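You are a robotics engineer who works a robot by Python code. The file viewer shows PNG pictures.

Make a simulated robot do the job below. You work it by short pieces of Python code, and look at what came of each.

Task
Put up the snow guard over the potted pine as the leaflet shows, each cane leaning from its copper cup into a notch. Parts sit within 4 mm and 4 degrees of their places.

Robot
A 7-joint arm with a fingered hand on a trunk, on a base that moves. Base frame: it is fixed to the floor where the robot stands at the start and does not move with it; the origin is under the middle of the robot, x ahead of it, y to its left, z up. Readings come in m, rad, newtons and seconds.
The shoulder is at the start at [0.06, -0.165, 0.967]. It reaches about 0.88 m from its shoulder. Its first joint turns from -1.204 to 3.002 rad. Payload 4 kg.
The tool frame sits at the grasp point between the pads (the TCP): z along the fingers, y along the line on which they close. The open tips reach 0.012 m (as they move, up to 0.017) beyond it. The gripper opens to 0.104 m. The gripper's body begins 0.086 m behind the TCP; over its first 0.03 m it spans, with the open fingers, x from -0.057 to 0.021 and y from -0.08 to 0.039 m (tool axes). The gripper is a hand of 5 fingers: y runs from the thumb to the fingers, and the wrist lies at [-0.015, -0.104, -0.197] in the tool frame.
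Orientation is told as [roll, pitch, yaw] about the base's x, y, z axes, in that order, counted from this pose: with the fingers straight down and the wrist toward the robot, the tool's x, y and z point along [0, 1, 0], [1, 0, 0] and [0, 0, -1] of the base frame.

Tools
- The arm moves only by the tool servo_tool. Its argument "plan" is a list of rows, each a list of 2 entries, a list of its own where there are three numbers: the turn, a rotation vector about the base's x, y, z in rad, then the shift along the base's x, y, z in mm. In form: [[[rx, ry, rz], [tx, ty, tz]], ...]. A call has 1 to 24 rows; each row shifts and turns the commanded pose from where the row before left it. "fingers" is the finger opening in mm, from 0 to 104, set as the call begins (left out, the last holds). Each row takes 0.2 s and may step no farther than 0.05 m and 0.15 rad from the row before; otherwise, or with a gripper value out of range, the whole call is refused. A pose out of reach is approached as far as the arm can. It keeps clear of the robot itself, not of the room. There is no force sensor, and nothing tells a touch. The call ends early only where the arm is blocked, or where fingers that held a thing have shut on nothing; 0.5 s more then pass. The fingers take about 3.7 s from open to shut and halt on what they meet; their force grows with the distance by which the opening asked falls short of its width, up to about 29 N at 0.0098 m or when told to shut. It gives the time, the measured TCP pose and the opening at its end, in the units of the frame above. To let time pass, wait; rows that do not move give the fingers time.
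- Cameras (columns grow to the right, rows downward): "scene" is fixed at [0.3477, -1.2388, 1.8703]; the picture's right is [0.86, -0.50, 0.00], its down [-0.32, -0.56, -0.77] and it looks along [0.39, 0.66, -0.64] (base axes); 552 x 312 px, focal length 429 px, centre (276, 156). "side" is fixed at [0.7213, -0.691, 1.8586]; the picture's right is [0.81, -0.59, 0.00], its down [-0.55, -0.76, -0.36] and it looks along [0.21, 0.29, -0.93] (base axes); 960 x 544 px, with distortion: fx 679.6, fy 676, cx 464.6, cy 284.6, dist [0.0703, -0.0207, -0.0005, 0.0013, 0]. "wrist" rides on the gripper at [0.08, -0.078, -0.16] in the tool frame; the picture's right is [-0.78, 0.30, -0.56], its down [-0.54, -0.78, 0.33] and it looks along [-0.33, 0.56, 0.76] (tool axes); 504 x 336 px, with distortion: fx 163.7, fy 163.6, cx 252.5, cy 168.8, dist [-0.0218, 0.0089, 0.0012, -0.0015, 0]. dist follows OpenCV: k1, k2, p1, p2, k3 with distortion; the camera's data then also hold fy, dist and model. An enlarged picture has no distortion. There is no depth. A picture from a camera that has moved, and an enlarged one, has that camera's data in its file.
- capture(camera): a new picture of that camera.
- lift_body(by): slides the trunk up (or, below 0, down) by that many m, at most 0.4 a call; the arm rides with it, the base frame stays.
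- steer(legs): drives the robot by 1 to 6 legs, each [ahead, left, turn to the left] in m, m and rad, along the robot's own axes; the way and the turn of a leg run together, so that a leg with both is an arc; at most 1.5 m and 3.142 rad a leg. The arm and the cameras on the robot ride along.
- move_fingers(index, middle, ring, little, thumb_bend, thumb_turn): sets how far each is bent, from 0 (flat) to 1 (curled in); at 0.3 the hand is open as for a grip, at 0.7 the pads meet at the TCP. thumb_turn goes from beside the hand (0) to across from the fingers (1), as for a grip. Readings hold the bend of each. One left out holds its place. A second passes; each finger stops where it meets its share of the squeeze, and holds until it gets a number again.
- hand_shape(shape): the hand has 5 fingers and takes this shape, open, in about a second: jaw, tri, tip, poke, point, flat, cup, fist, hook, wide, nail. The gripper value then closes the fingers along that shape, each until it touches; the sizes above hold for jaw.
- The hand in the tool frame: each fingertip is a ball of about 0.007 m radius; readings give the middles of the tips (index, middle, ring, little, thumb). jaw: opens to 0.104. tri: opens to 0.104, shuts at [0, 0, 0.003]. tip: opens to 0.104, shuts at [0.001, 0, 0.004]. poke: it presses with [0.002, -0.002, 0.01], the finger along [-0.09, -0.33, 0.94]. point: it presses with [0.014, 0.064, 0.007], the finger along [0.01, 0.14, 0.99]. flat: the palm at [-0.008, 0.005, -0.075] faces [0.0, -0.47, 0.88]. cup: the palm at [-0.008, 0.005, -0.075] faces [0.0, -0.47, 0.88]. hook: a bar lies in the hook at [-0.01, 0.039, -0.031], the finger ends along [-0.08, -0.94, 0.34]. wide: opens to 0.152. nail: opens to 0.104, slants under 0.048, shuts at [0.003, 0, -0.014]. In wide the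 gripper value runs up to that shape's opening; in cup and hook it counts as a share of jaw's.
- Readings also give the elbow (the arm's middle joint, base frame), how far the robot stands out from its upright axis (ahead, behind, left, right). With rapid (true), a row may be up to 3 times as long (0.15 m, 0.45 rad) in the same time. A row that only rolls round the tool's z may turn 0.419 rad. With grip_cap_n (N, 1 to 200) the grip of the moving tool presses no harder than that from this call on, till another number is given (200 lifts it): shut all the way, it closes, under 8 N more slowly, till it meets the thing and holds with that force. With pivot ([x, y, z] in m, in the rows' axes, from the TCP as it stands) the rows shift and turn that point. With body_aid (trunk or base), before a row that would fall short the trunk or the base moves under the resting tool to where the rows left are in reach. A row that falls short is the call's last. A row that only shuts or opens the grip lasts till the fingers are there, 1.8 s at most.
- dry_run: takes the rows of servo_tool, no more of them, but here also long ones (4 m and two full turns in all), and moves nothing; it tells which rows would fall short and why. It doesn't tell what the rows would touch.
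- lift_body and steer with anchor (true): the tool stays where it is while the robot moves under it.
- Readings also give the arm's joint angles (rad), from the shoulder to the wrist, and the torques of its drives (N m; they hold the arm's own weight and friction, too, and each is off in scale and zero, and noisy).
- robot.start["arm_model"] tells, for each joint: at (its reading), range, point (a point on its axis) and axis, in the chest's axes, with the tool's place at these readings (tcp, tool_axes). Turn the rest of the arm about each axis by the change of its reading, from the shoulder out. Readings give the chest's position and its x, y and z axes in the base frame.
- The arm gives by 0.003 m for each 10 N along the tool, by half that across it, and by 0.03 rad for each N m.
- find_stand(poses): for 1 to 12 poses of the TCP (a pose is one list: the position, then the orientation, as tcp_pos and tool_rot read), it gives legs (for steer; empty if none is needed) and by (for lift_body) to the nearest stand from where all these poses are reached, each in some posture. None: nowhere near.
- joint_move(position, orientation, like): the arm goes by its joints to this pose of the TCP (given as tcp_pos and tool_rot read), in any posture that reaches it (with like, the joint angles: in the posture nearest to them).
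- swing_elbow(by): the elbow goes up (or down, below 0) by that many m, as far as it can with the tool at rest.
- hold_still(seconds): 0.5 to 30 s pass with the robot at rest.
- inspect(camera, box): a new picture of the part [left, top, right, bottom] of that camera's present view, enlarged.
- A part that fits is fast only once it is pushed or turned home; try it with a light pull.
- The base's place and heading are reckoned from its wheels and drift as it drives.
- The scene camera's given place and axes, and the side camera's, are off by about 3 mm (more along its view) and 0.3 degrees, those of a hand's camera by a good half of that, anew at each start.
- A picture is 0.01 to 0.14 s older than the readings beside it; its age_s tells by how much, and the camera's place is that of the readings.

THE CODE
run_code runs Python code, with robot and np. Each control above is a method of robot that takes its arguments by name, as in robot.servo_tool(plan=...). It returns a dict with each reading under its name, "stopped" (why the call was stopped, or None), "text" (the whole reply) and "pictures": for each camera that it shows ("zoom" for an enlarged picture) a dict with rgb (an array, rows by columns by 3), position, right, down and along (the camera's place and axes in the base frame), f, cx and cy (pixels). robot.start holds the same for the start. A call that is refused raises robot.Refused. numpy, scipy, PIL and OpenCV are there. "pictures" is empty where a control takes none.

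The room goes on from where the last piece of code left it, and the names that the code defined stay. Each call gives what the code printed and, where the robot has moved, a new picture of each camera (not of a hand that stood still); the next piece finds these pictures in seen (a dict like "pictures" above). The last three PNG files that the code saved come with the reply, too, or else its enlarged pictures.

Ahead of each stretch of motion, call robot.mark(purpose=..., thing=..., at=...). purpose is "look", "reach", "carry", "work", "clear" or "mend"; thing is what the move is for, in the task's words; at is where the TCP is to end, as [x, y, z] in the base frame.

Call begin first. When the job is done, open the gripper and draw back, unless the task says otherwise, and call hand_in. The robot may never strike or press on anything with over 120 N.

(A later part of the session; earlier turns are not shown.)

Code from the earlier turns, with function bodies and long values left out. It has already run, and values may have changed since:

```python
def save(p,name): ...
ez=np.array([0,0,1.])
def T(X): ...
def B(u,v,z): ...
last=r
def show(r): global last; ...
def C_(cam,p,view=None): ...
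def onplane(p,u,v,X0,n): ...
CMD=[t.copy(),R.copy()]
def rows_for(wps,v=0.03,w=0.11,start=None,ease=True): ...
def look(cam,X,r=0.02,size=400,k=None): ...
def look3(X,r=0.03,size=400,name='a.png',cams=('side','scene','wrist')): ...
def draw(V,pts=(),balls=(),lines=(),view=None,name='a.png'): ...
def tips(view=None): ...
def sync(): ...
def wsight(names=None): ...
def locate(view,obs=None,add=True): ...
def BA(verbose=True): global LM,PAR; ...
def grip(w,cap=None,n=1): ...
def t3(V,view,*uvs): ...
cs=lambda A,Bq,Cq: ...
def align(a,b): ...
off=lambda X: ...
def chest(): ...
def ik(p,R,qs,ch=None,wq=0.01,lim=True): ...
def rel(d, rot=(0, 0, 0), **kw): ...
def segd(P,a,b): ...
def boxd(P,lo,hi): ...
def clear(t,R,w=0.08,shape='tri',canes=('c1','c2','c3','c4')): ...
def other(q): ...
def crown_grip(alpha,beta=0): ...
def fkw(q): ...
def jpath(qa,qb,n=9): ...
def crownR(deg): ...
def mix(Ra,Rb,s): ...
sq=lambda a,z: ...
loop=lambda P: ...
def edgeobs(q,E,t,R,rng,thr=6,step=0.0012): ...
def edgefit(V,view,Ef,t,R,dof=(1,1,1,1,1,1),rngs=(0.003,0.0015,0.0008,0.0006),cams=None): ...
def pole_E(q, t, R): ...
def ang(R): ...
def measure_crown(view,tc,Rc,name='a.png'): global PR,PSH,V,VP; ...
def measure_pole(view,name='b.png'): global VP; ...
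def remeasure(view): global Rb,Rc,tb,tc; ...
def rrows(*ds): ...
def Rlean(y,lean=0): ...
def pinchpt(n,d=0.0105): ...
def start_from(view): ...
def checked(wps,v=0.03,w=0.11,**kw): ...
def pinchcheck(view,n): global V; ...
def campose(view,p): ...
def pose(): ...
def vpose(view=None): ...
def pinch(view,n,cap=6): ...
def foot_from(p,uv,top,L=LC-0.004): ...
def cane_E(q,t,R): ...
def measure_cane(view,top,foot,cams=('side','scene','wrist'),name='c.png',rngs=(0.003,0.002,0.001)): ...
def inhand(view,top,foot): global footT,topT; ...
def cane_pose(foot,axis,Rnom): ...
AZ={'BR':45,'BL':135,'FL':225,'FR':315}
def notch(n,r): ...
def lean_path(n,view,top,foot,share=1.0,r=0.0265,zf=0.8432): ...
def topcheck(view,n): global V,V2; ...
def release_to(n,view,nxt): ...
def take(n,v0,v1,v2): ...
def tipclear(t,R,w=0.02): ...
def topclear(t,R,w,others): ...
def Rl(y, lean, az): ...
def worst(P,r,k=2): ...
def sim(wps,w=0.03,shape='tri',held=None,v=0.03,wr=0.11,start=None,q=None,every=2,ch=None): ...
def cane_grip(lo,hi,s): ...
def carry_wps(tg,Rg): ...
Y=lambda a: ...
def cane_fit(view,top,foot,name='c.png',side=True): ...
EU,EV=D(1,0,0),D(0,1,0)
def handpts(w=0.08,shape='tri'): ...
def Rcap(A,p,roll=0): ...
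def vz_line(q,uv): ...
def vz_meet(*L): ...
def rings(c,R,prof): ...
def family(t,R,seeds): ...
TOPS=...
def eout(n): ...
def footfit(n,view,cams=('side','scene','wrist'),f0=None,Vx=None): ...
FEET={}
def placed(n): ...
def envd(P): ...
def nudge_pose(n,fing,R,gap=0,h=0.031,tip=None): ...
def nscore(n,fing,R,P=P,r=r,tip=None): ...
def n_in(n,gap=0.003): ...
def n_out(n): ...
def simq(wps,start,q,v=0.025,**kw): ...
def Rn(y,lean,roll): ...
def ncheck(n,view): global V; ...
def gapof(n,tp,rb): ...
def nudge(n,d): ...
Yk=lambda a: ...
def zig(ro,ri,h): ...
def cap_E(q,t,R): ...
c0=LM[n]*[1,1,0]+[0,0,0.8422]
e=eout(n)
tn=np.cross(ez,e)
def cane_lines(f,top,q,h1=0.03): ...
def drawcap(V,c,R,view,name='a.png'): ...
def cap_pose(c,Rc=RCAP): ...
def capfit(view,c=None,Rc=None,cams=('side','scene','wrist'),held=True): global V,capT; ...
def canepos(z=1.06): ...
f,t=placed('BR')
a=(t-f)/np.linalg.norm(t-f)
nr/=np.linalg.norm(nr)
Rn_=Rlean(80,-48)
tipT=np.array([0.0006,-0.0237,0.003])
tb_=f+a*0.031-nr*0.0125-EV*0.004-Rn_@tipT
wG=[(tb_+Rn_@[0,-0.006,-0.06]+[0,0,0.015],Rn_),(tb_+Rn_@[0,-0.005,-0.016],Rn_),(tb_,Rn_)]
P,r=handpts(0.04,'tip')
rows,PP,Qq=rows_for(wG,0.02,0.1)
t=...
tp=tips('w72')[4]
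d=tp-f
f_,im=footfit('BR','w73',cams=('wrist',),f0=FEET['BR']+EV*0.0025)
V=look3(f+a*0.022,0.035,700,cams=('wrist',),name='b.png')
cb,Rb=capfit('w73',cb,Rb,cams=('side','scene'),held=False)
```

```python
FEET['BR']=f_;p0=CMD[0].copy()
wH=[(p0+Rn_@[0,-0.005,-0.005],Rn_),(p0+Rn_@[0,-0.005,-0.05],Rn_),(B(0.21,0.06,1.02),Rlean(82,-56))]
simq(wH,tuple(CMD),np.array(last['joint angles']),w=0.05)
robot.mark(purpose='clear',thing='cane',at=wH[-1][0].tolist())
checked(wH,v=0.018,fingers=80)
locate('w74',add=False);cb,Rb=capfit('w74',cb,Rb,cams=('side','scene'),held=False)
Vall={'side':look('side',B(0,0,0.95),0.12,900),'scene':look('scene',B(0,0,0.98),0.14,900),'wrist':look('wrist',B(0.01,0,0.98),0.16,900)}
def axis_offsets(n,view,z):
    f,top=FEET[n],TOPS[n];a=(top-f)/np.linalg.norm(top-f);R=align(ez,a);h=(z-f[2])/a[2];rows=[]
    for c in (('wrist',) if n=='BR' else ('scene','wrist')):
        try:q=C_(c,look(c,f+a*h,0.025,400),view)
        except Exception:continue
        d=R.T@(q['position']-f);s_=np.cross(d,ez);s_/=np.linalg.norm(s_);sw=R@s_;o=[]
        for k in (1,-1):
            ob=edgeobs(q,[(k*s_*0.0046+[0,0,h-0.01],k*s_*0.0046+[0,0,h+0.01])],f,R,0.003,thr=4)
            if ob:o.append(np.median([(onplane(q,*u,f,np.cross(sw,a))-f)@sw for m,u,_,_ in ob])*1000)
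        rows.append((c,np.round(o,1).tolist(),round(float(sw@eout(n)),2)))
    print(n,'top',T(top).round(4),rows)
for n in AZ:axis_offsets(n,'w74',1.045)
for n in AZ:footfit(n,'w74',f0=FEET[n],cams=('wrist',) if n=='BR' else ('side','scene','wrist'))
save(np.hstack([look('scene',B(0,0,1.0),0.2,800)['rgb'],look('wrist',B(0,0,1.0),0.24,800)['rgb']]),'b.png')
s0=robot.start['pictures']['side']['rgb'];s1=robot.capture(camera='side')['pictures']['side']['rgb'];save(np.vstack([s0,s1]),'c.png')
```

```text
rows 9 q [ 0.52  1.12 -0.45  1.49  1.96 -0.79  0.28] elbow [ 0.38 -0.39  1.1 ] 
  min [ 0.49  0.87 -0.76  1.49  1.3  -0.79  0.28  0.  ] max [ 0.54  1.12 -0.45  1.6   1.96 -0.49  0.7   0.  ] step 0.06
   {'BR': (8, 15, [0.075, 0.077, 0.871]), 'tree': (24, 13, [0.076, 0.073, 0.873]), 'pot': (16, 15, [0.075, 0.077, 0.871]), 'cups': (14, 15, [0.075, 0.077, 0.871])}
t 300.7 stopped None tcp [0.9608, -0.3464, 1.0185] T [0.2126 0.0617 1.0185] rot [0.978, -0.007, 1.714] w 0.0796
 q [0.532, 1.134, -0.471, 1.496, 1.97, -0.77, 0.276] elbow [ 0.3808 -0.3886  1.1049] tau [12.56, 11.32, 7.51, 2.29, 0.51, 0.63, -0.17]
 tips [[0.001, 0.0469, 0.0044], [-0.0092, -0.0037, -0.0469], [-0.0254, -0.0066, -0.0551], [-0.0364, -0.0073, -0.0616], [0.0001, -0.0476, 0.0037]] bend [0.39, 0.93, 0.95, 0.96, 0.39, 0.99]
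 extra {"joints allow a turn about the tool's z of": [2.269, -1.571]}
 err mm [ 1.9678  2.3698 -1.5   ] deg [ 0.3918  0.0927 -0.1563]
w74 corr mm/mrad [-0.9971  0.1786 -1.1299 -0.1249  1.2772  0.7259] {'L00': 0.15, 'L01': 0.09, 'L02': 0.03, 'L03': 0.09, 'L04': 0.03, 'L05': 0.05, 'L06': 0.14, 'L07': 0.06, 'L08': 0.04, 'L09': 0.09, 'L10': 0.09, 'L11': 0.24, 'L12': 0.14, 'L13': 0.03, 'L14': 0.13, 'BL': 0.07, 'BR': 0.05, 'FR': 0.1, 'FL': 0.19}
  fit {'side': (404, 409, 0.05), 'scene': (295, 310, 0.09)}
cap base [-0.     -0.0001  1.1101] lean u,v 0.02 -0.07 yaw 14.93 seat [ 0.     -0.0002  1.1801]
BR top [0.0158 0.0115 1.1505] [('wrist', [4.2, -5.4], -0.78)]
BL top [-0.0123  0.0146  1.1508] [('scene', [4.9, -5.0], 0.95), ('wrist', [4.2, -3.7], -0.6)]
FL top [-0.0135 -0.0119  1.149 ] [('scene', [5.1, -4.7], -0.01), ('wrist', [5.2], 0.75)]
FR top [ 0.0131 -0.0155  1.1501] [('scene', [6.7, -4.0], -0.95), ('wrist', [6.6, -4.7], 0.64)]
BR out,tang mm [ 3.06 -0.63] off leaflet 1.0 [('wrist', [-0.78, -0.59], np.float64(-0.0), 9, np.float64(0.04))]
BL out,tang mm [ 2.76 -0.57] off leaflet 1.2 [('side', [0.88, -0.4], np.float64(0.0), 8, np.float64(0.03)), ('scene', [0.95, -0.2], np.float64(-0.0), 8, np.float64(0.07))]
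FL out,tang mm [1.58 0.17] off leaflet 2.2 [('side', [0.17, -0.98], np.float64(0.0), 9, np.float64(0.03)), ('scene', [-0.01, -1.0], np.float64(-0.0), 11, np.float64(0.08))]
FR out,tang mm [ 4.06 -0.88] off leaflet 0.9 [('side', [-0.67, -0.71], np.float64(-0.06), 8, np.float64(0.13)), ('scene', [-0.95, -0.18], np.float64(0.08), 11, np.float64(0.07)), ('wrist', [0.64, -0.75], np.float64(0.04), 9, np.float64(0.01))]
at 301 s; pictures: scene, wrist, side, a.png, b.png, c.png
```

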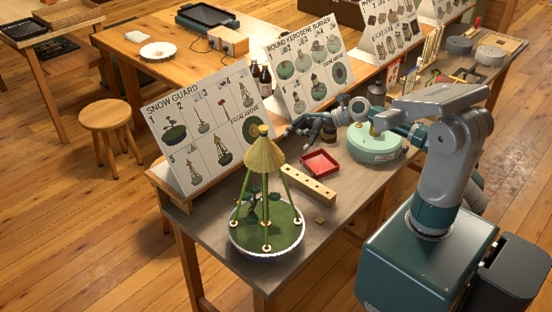

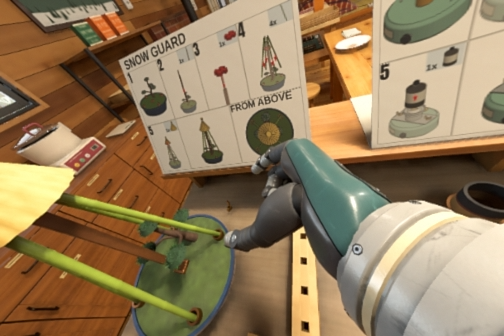

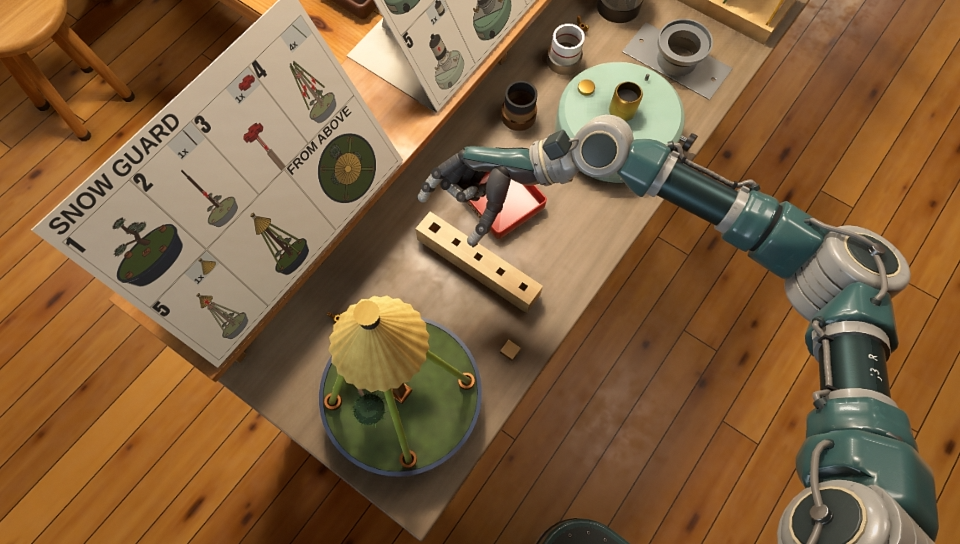

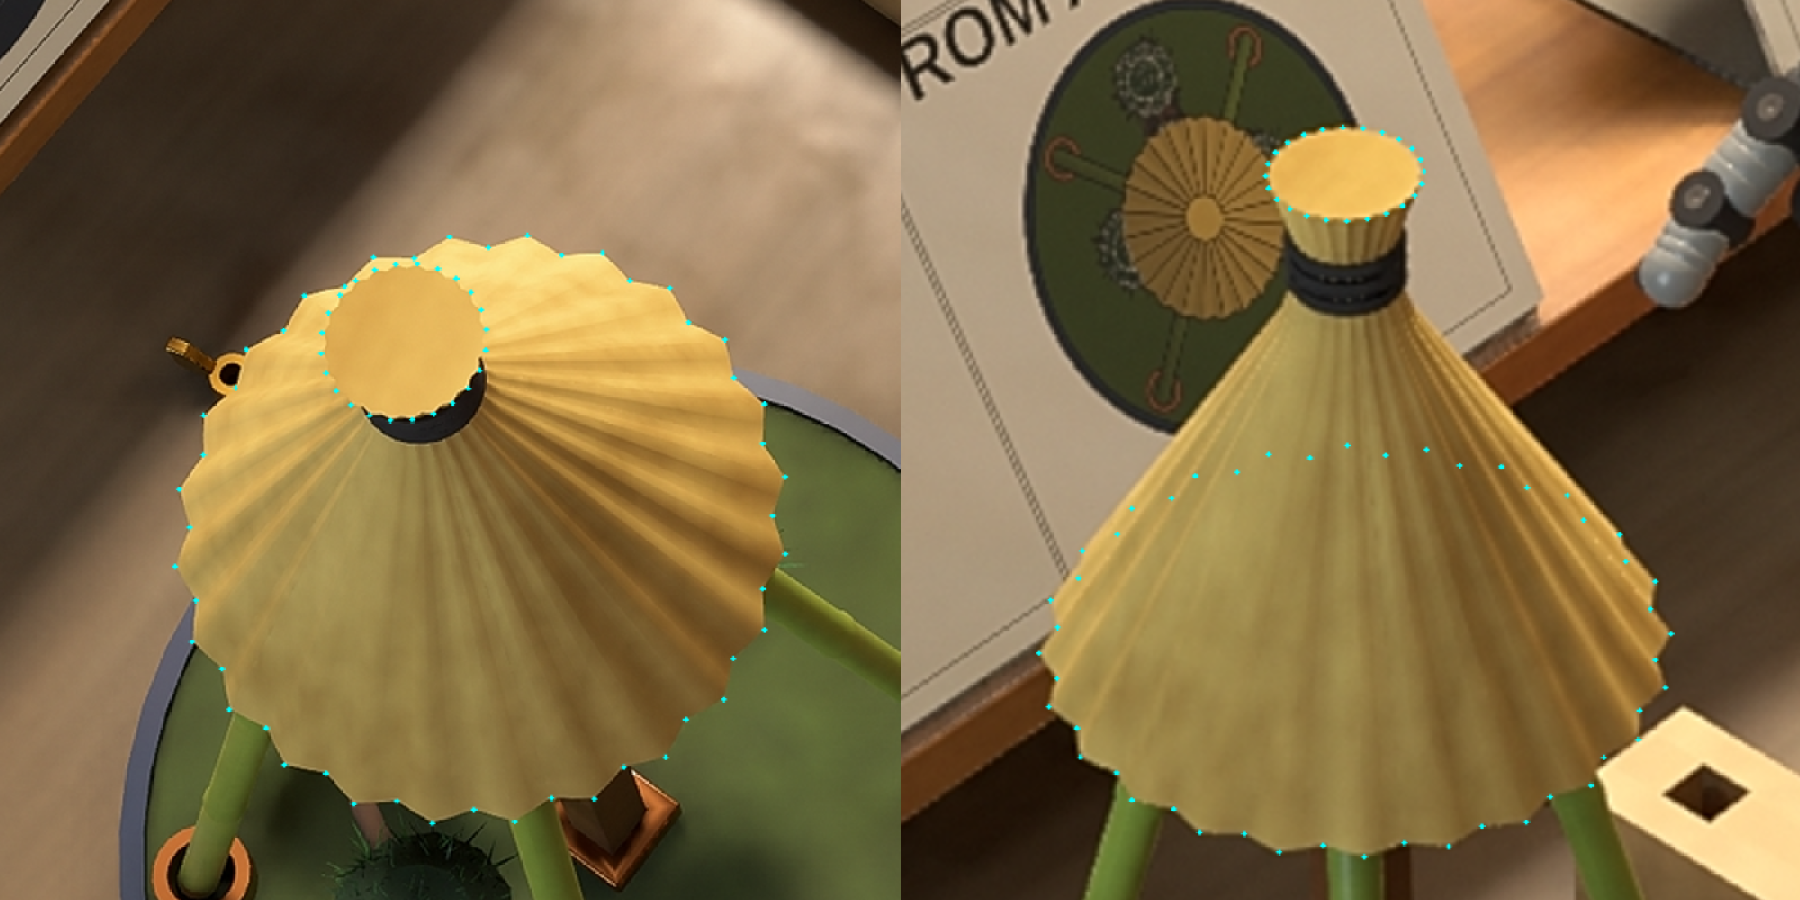

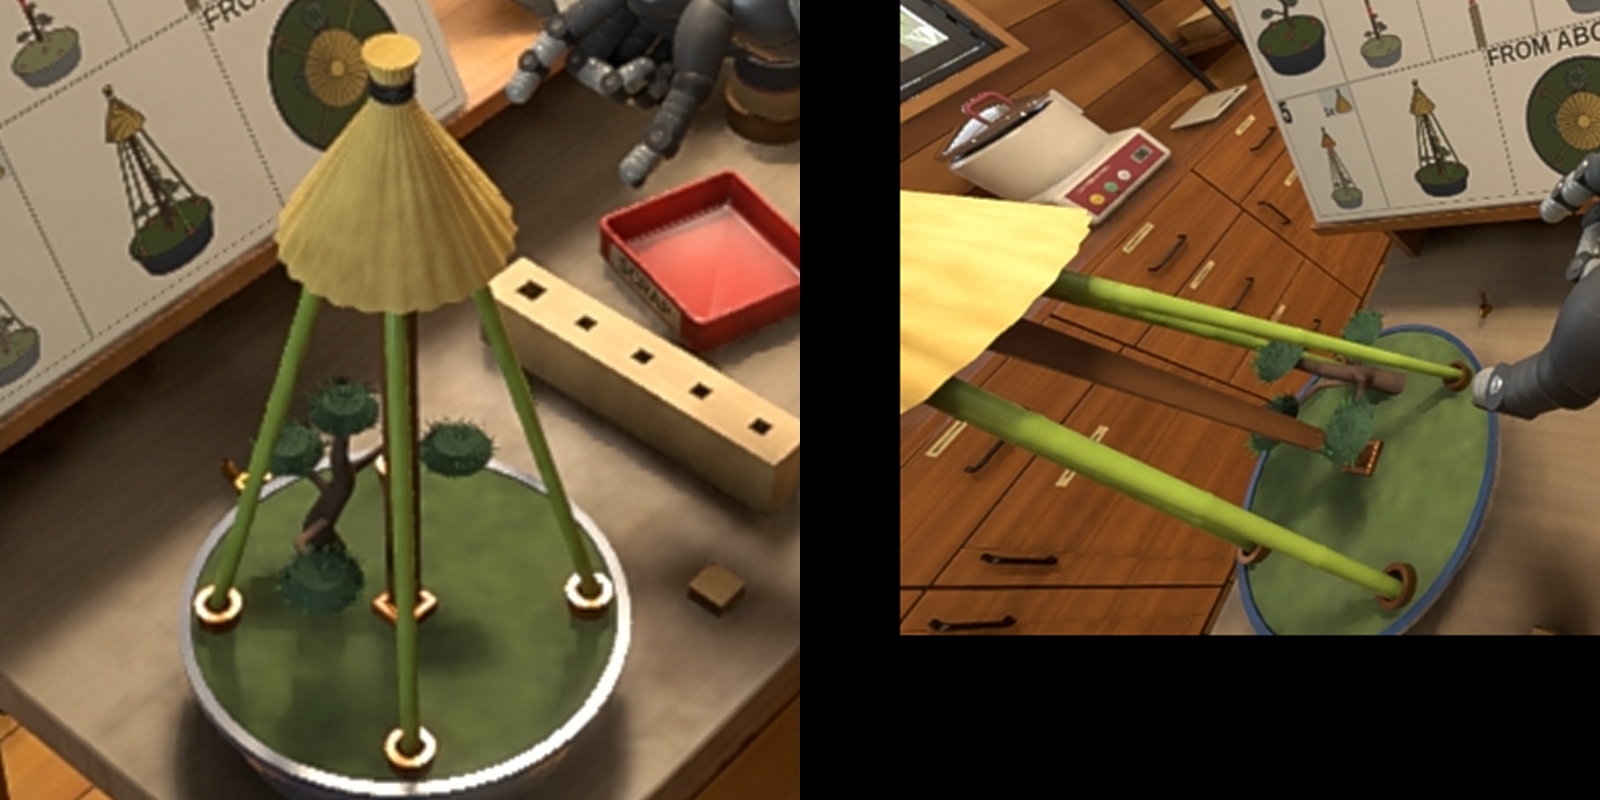

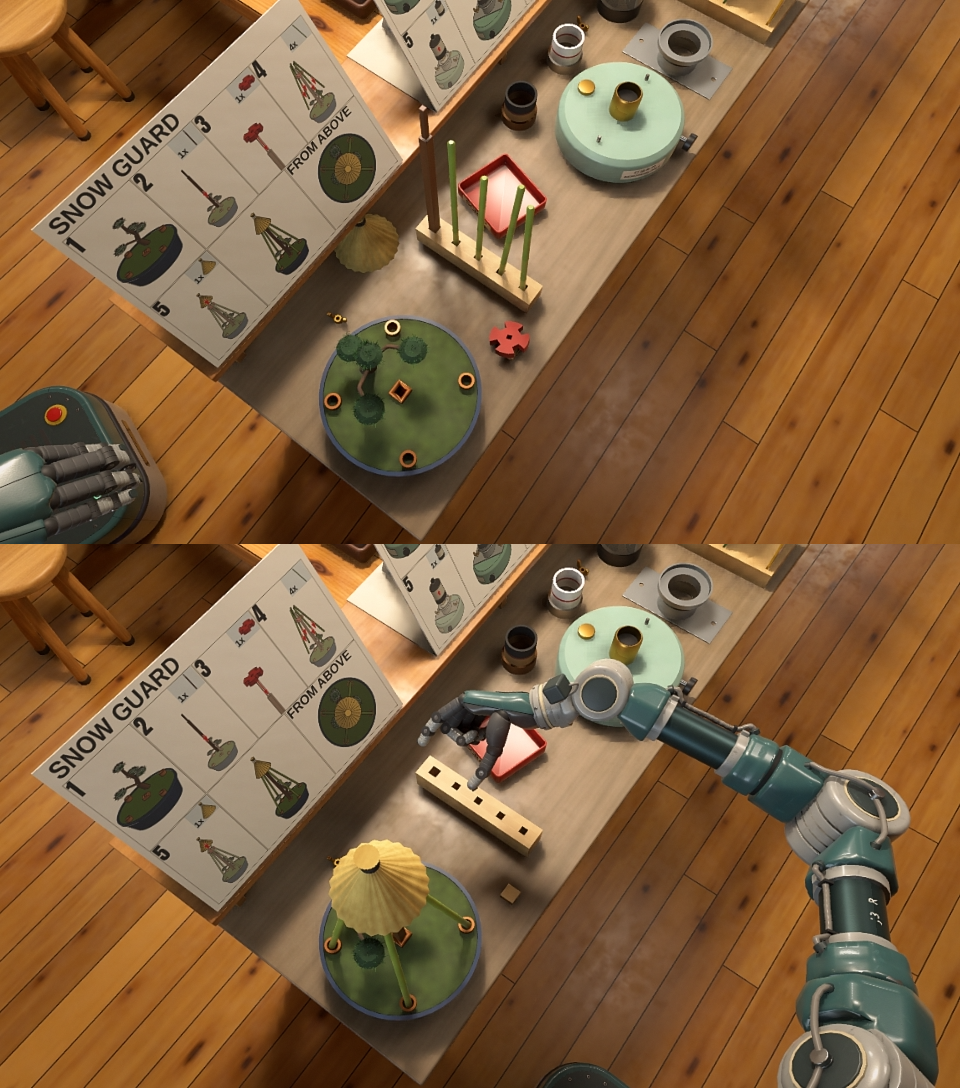

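Request:
hand_in()

```text
Handed in.
```

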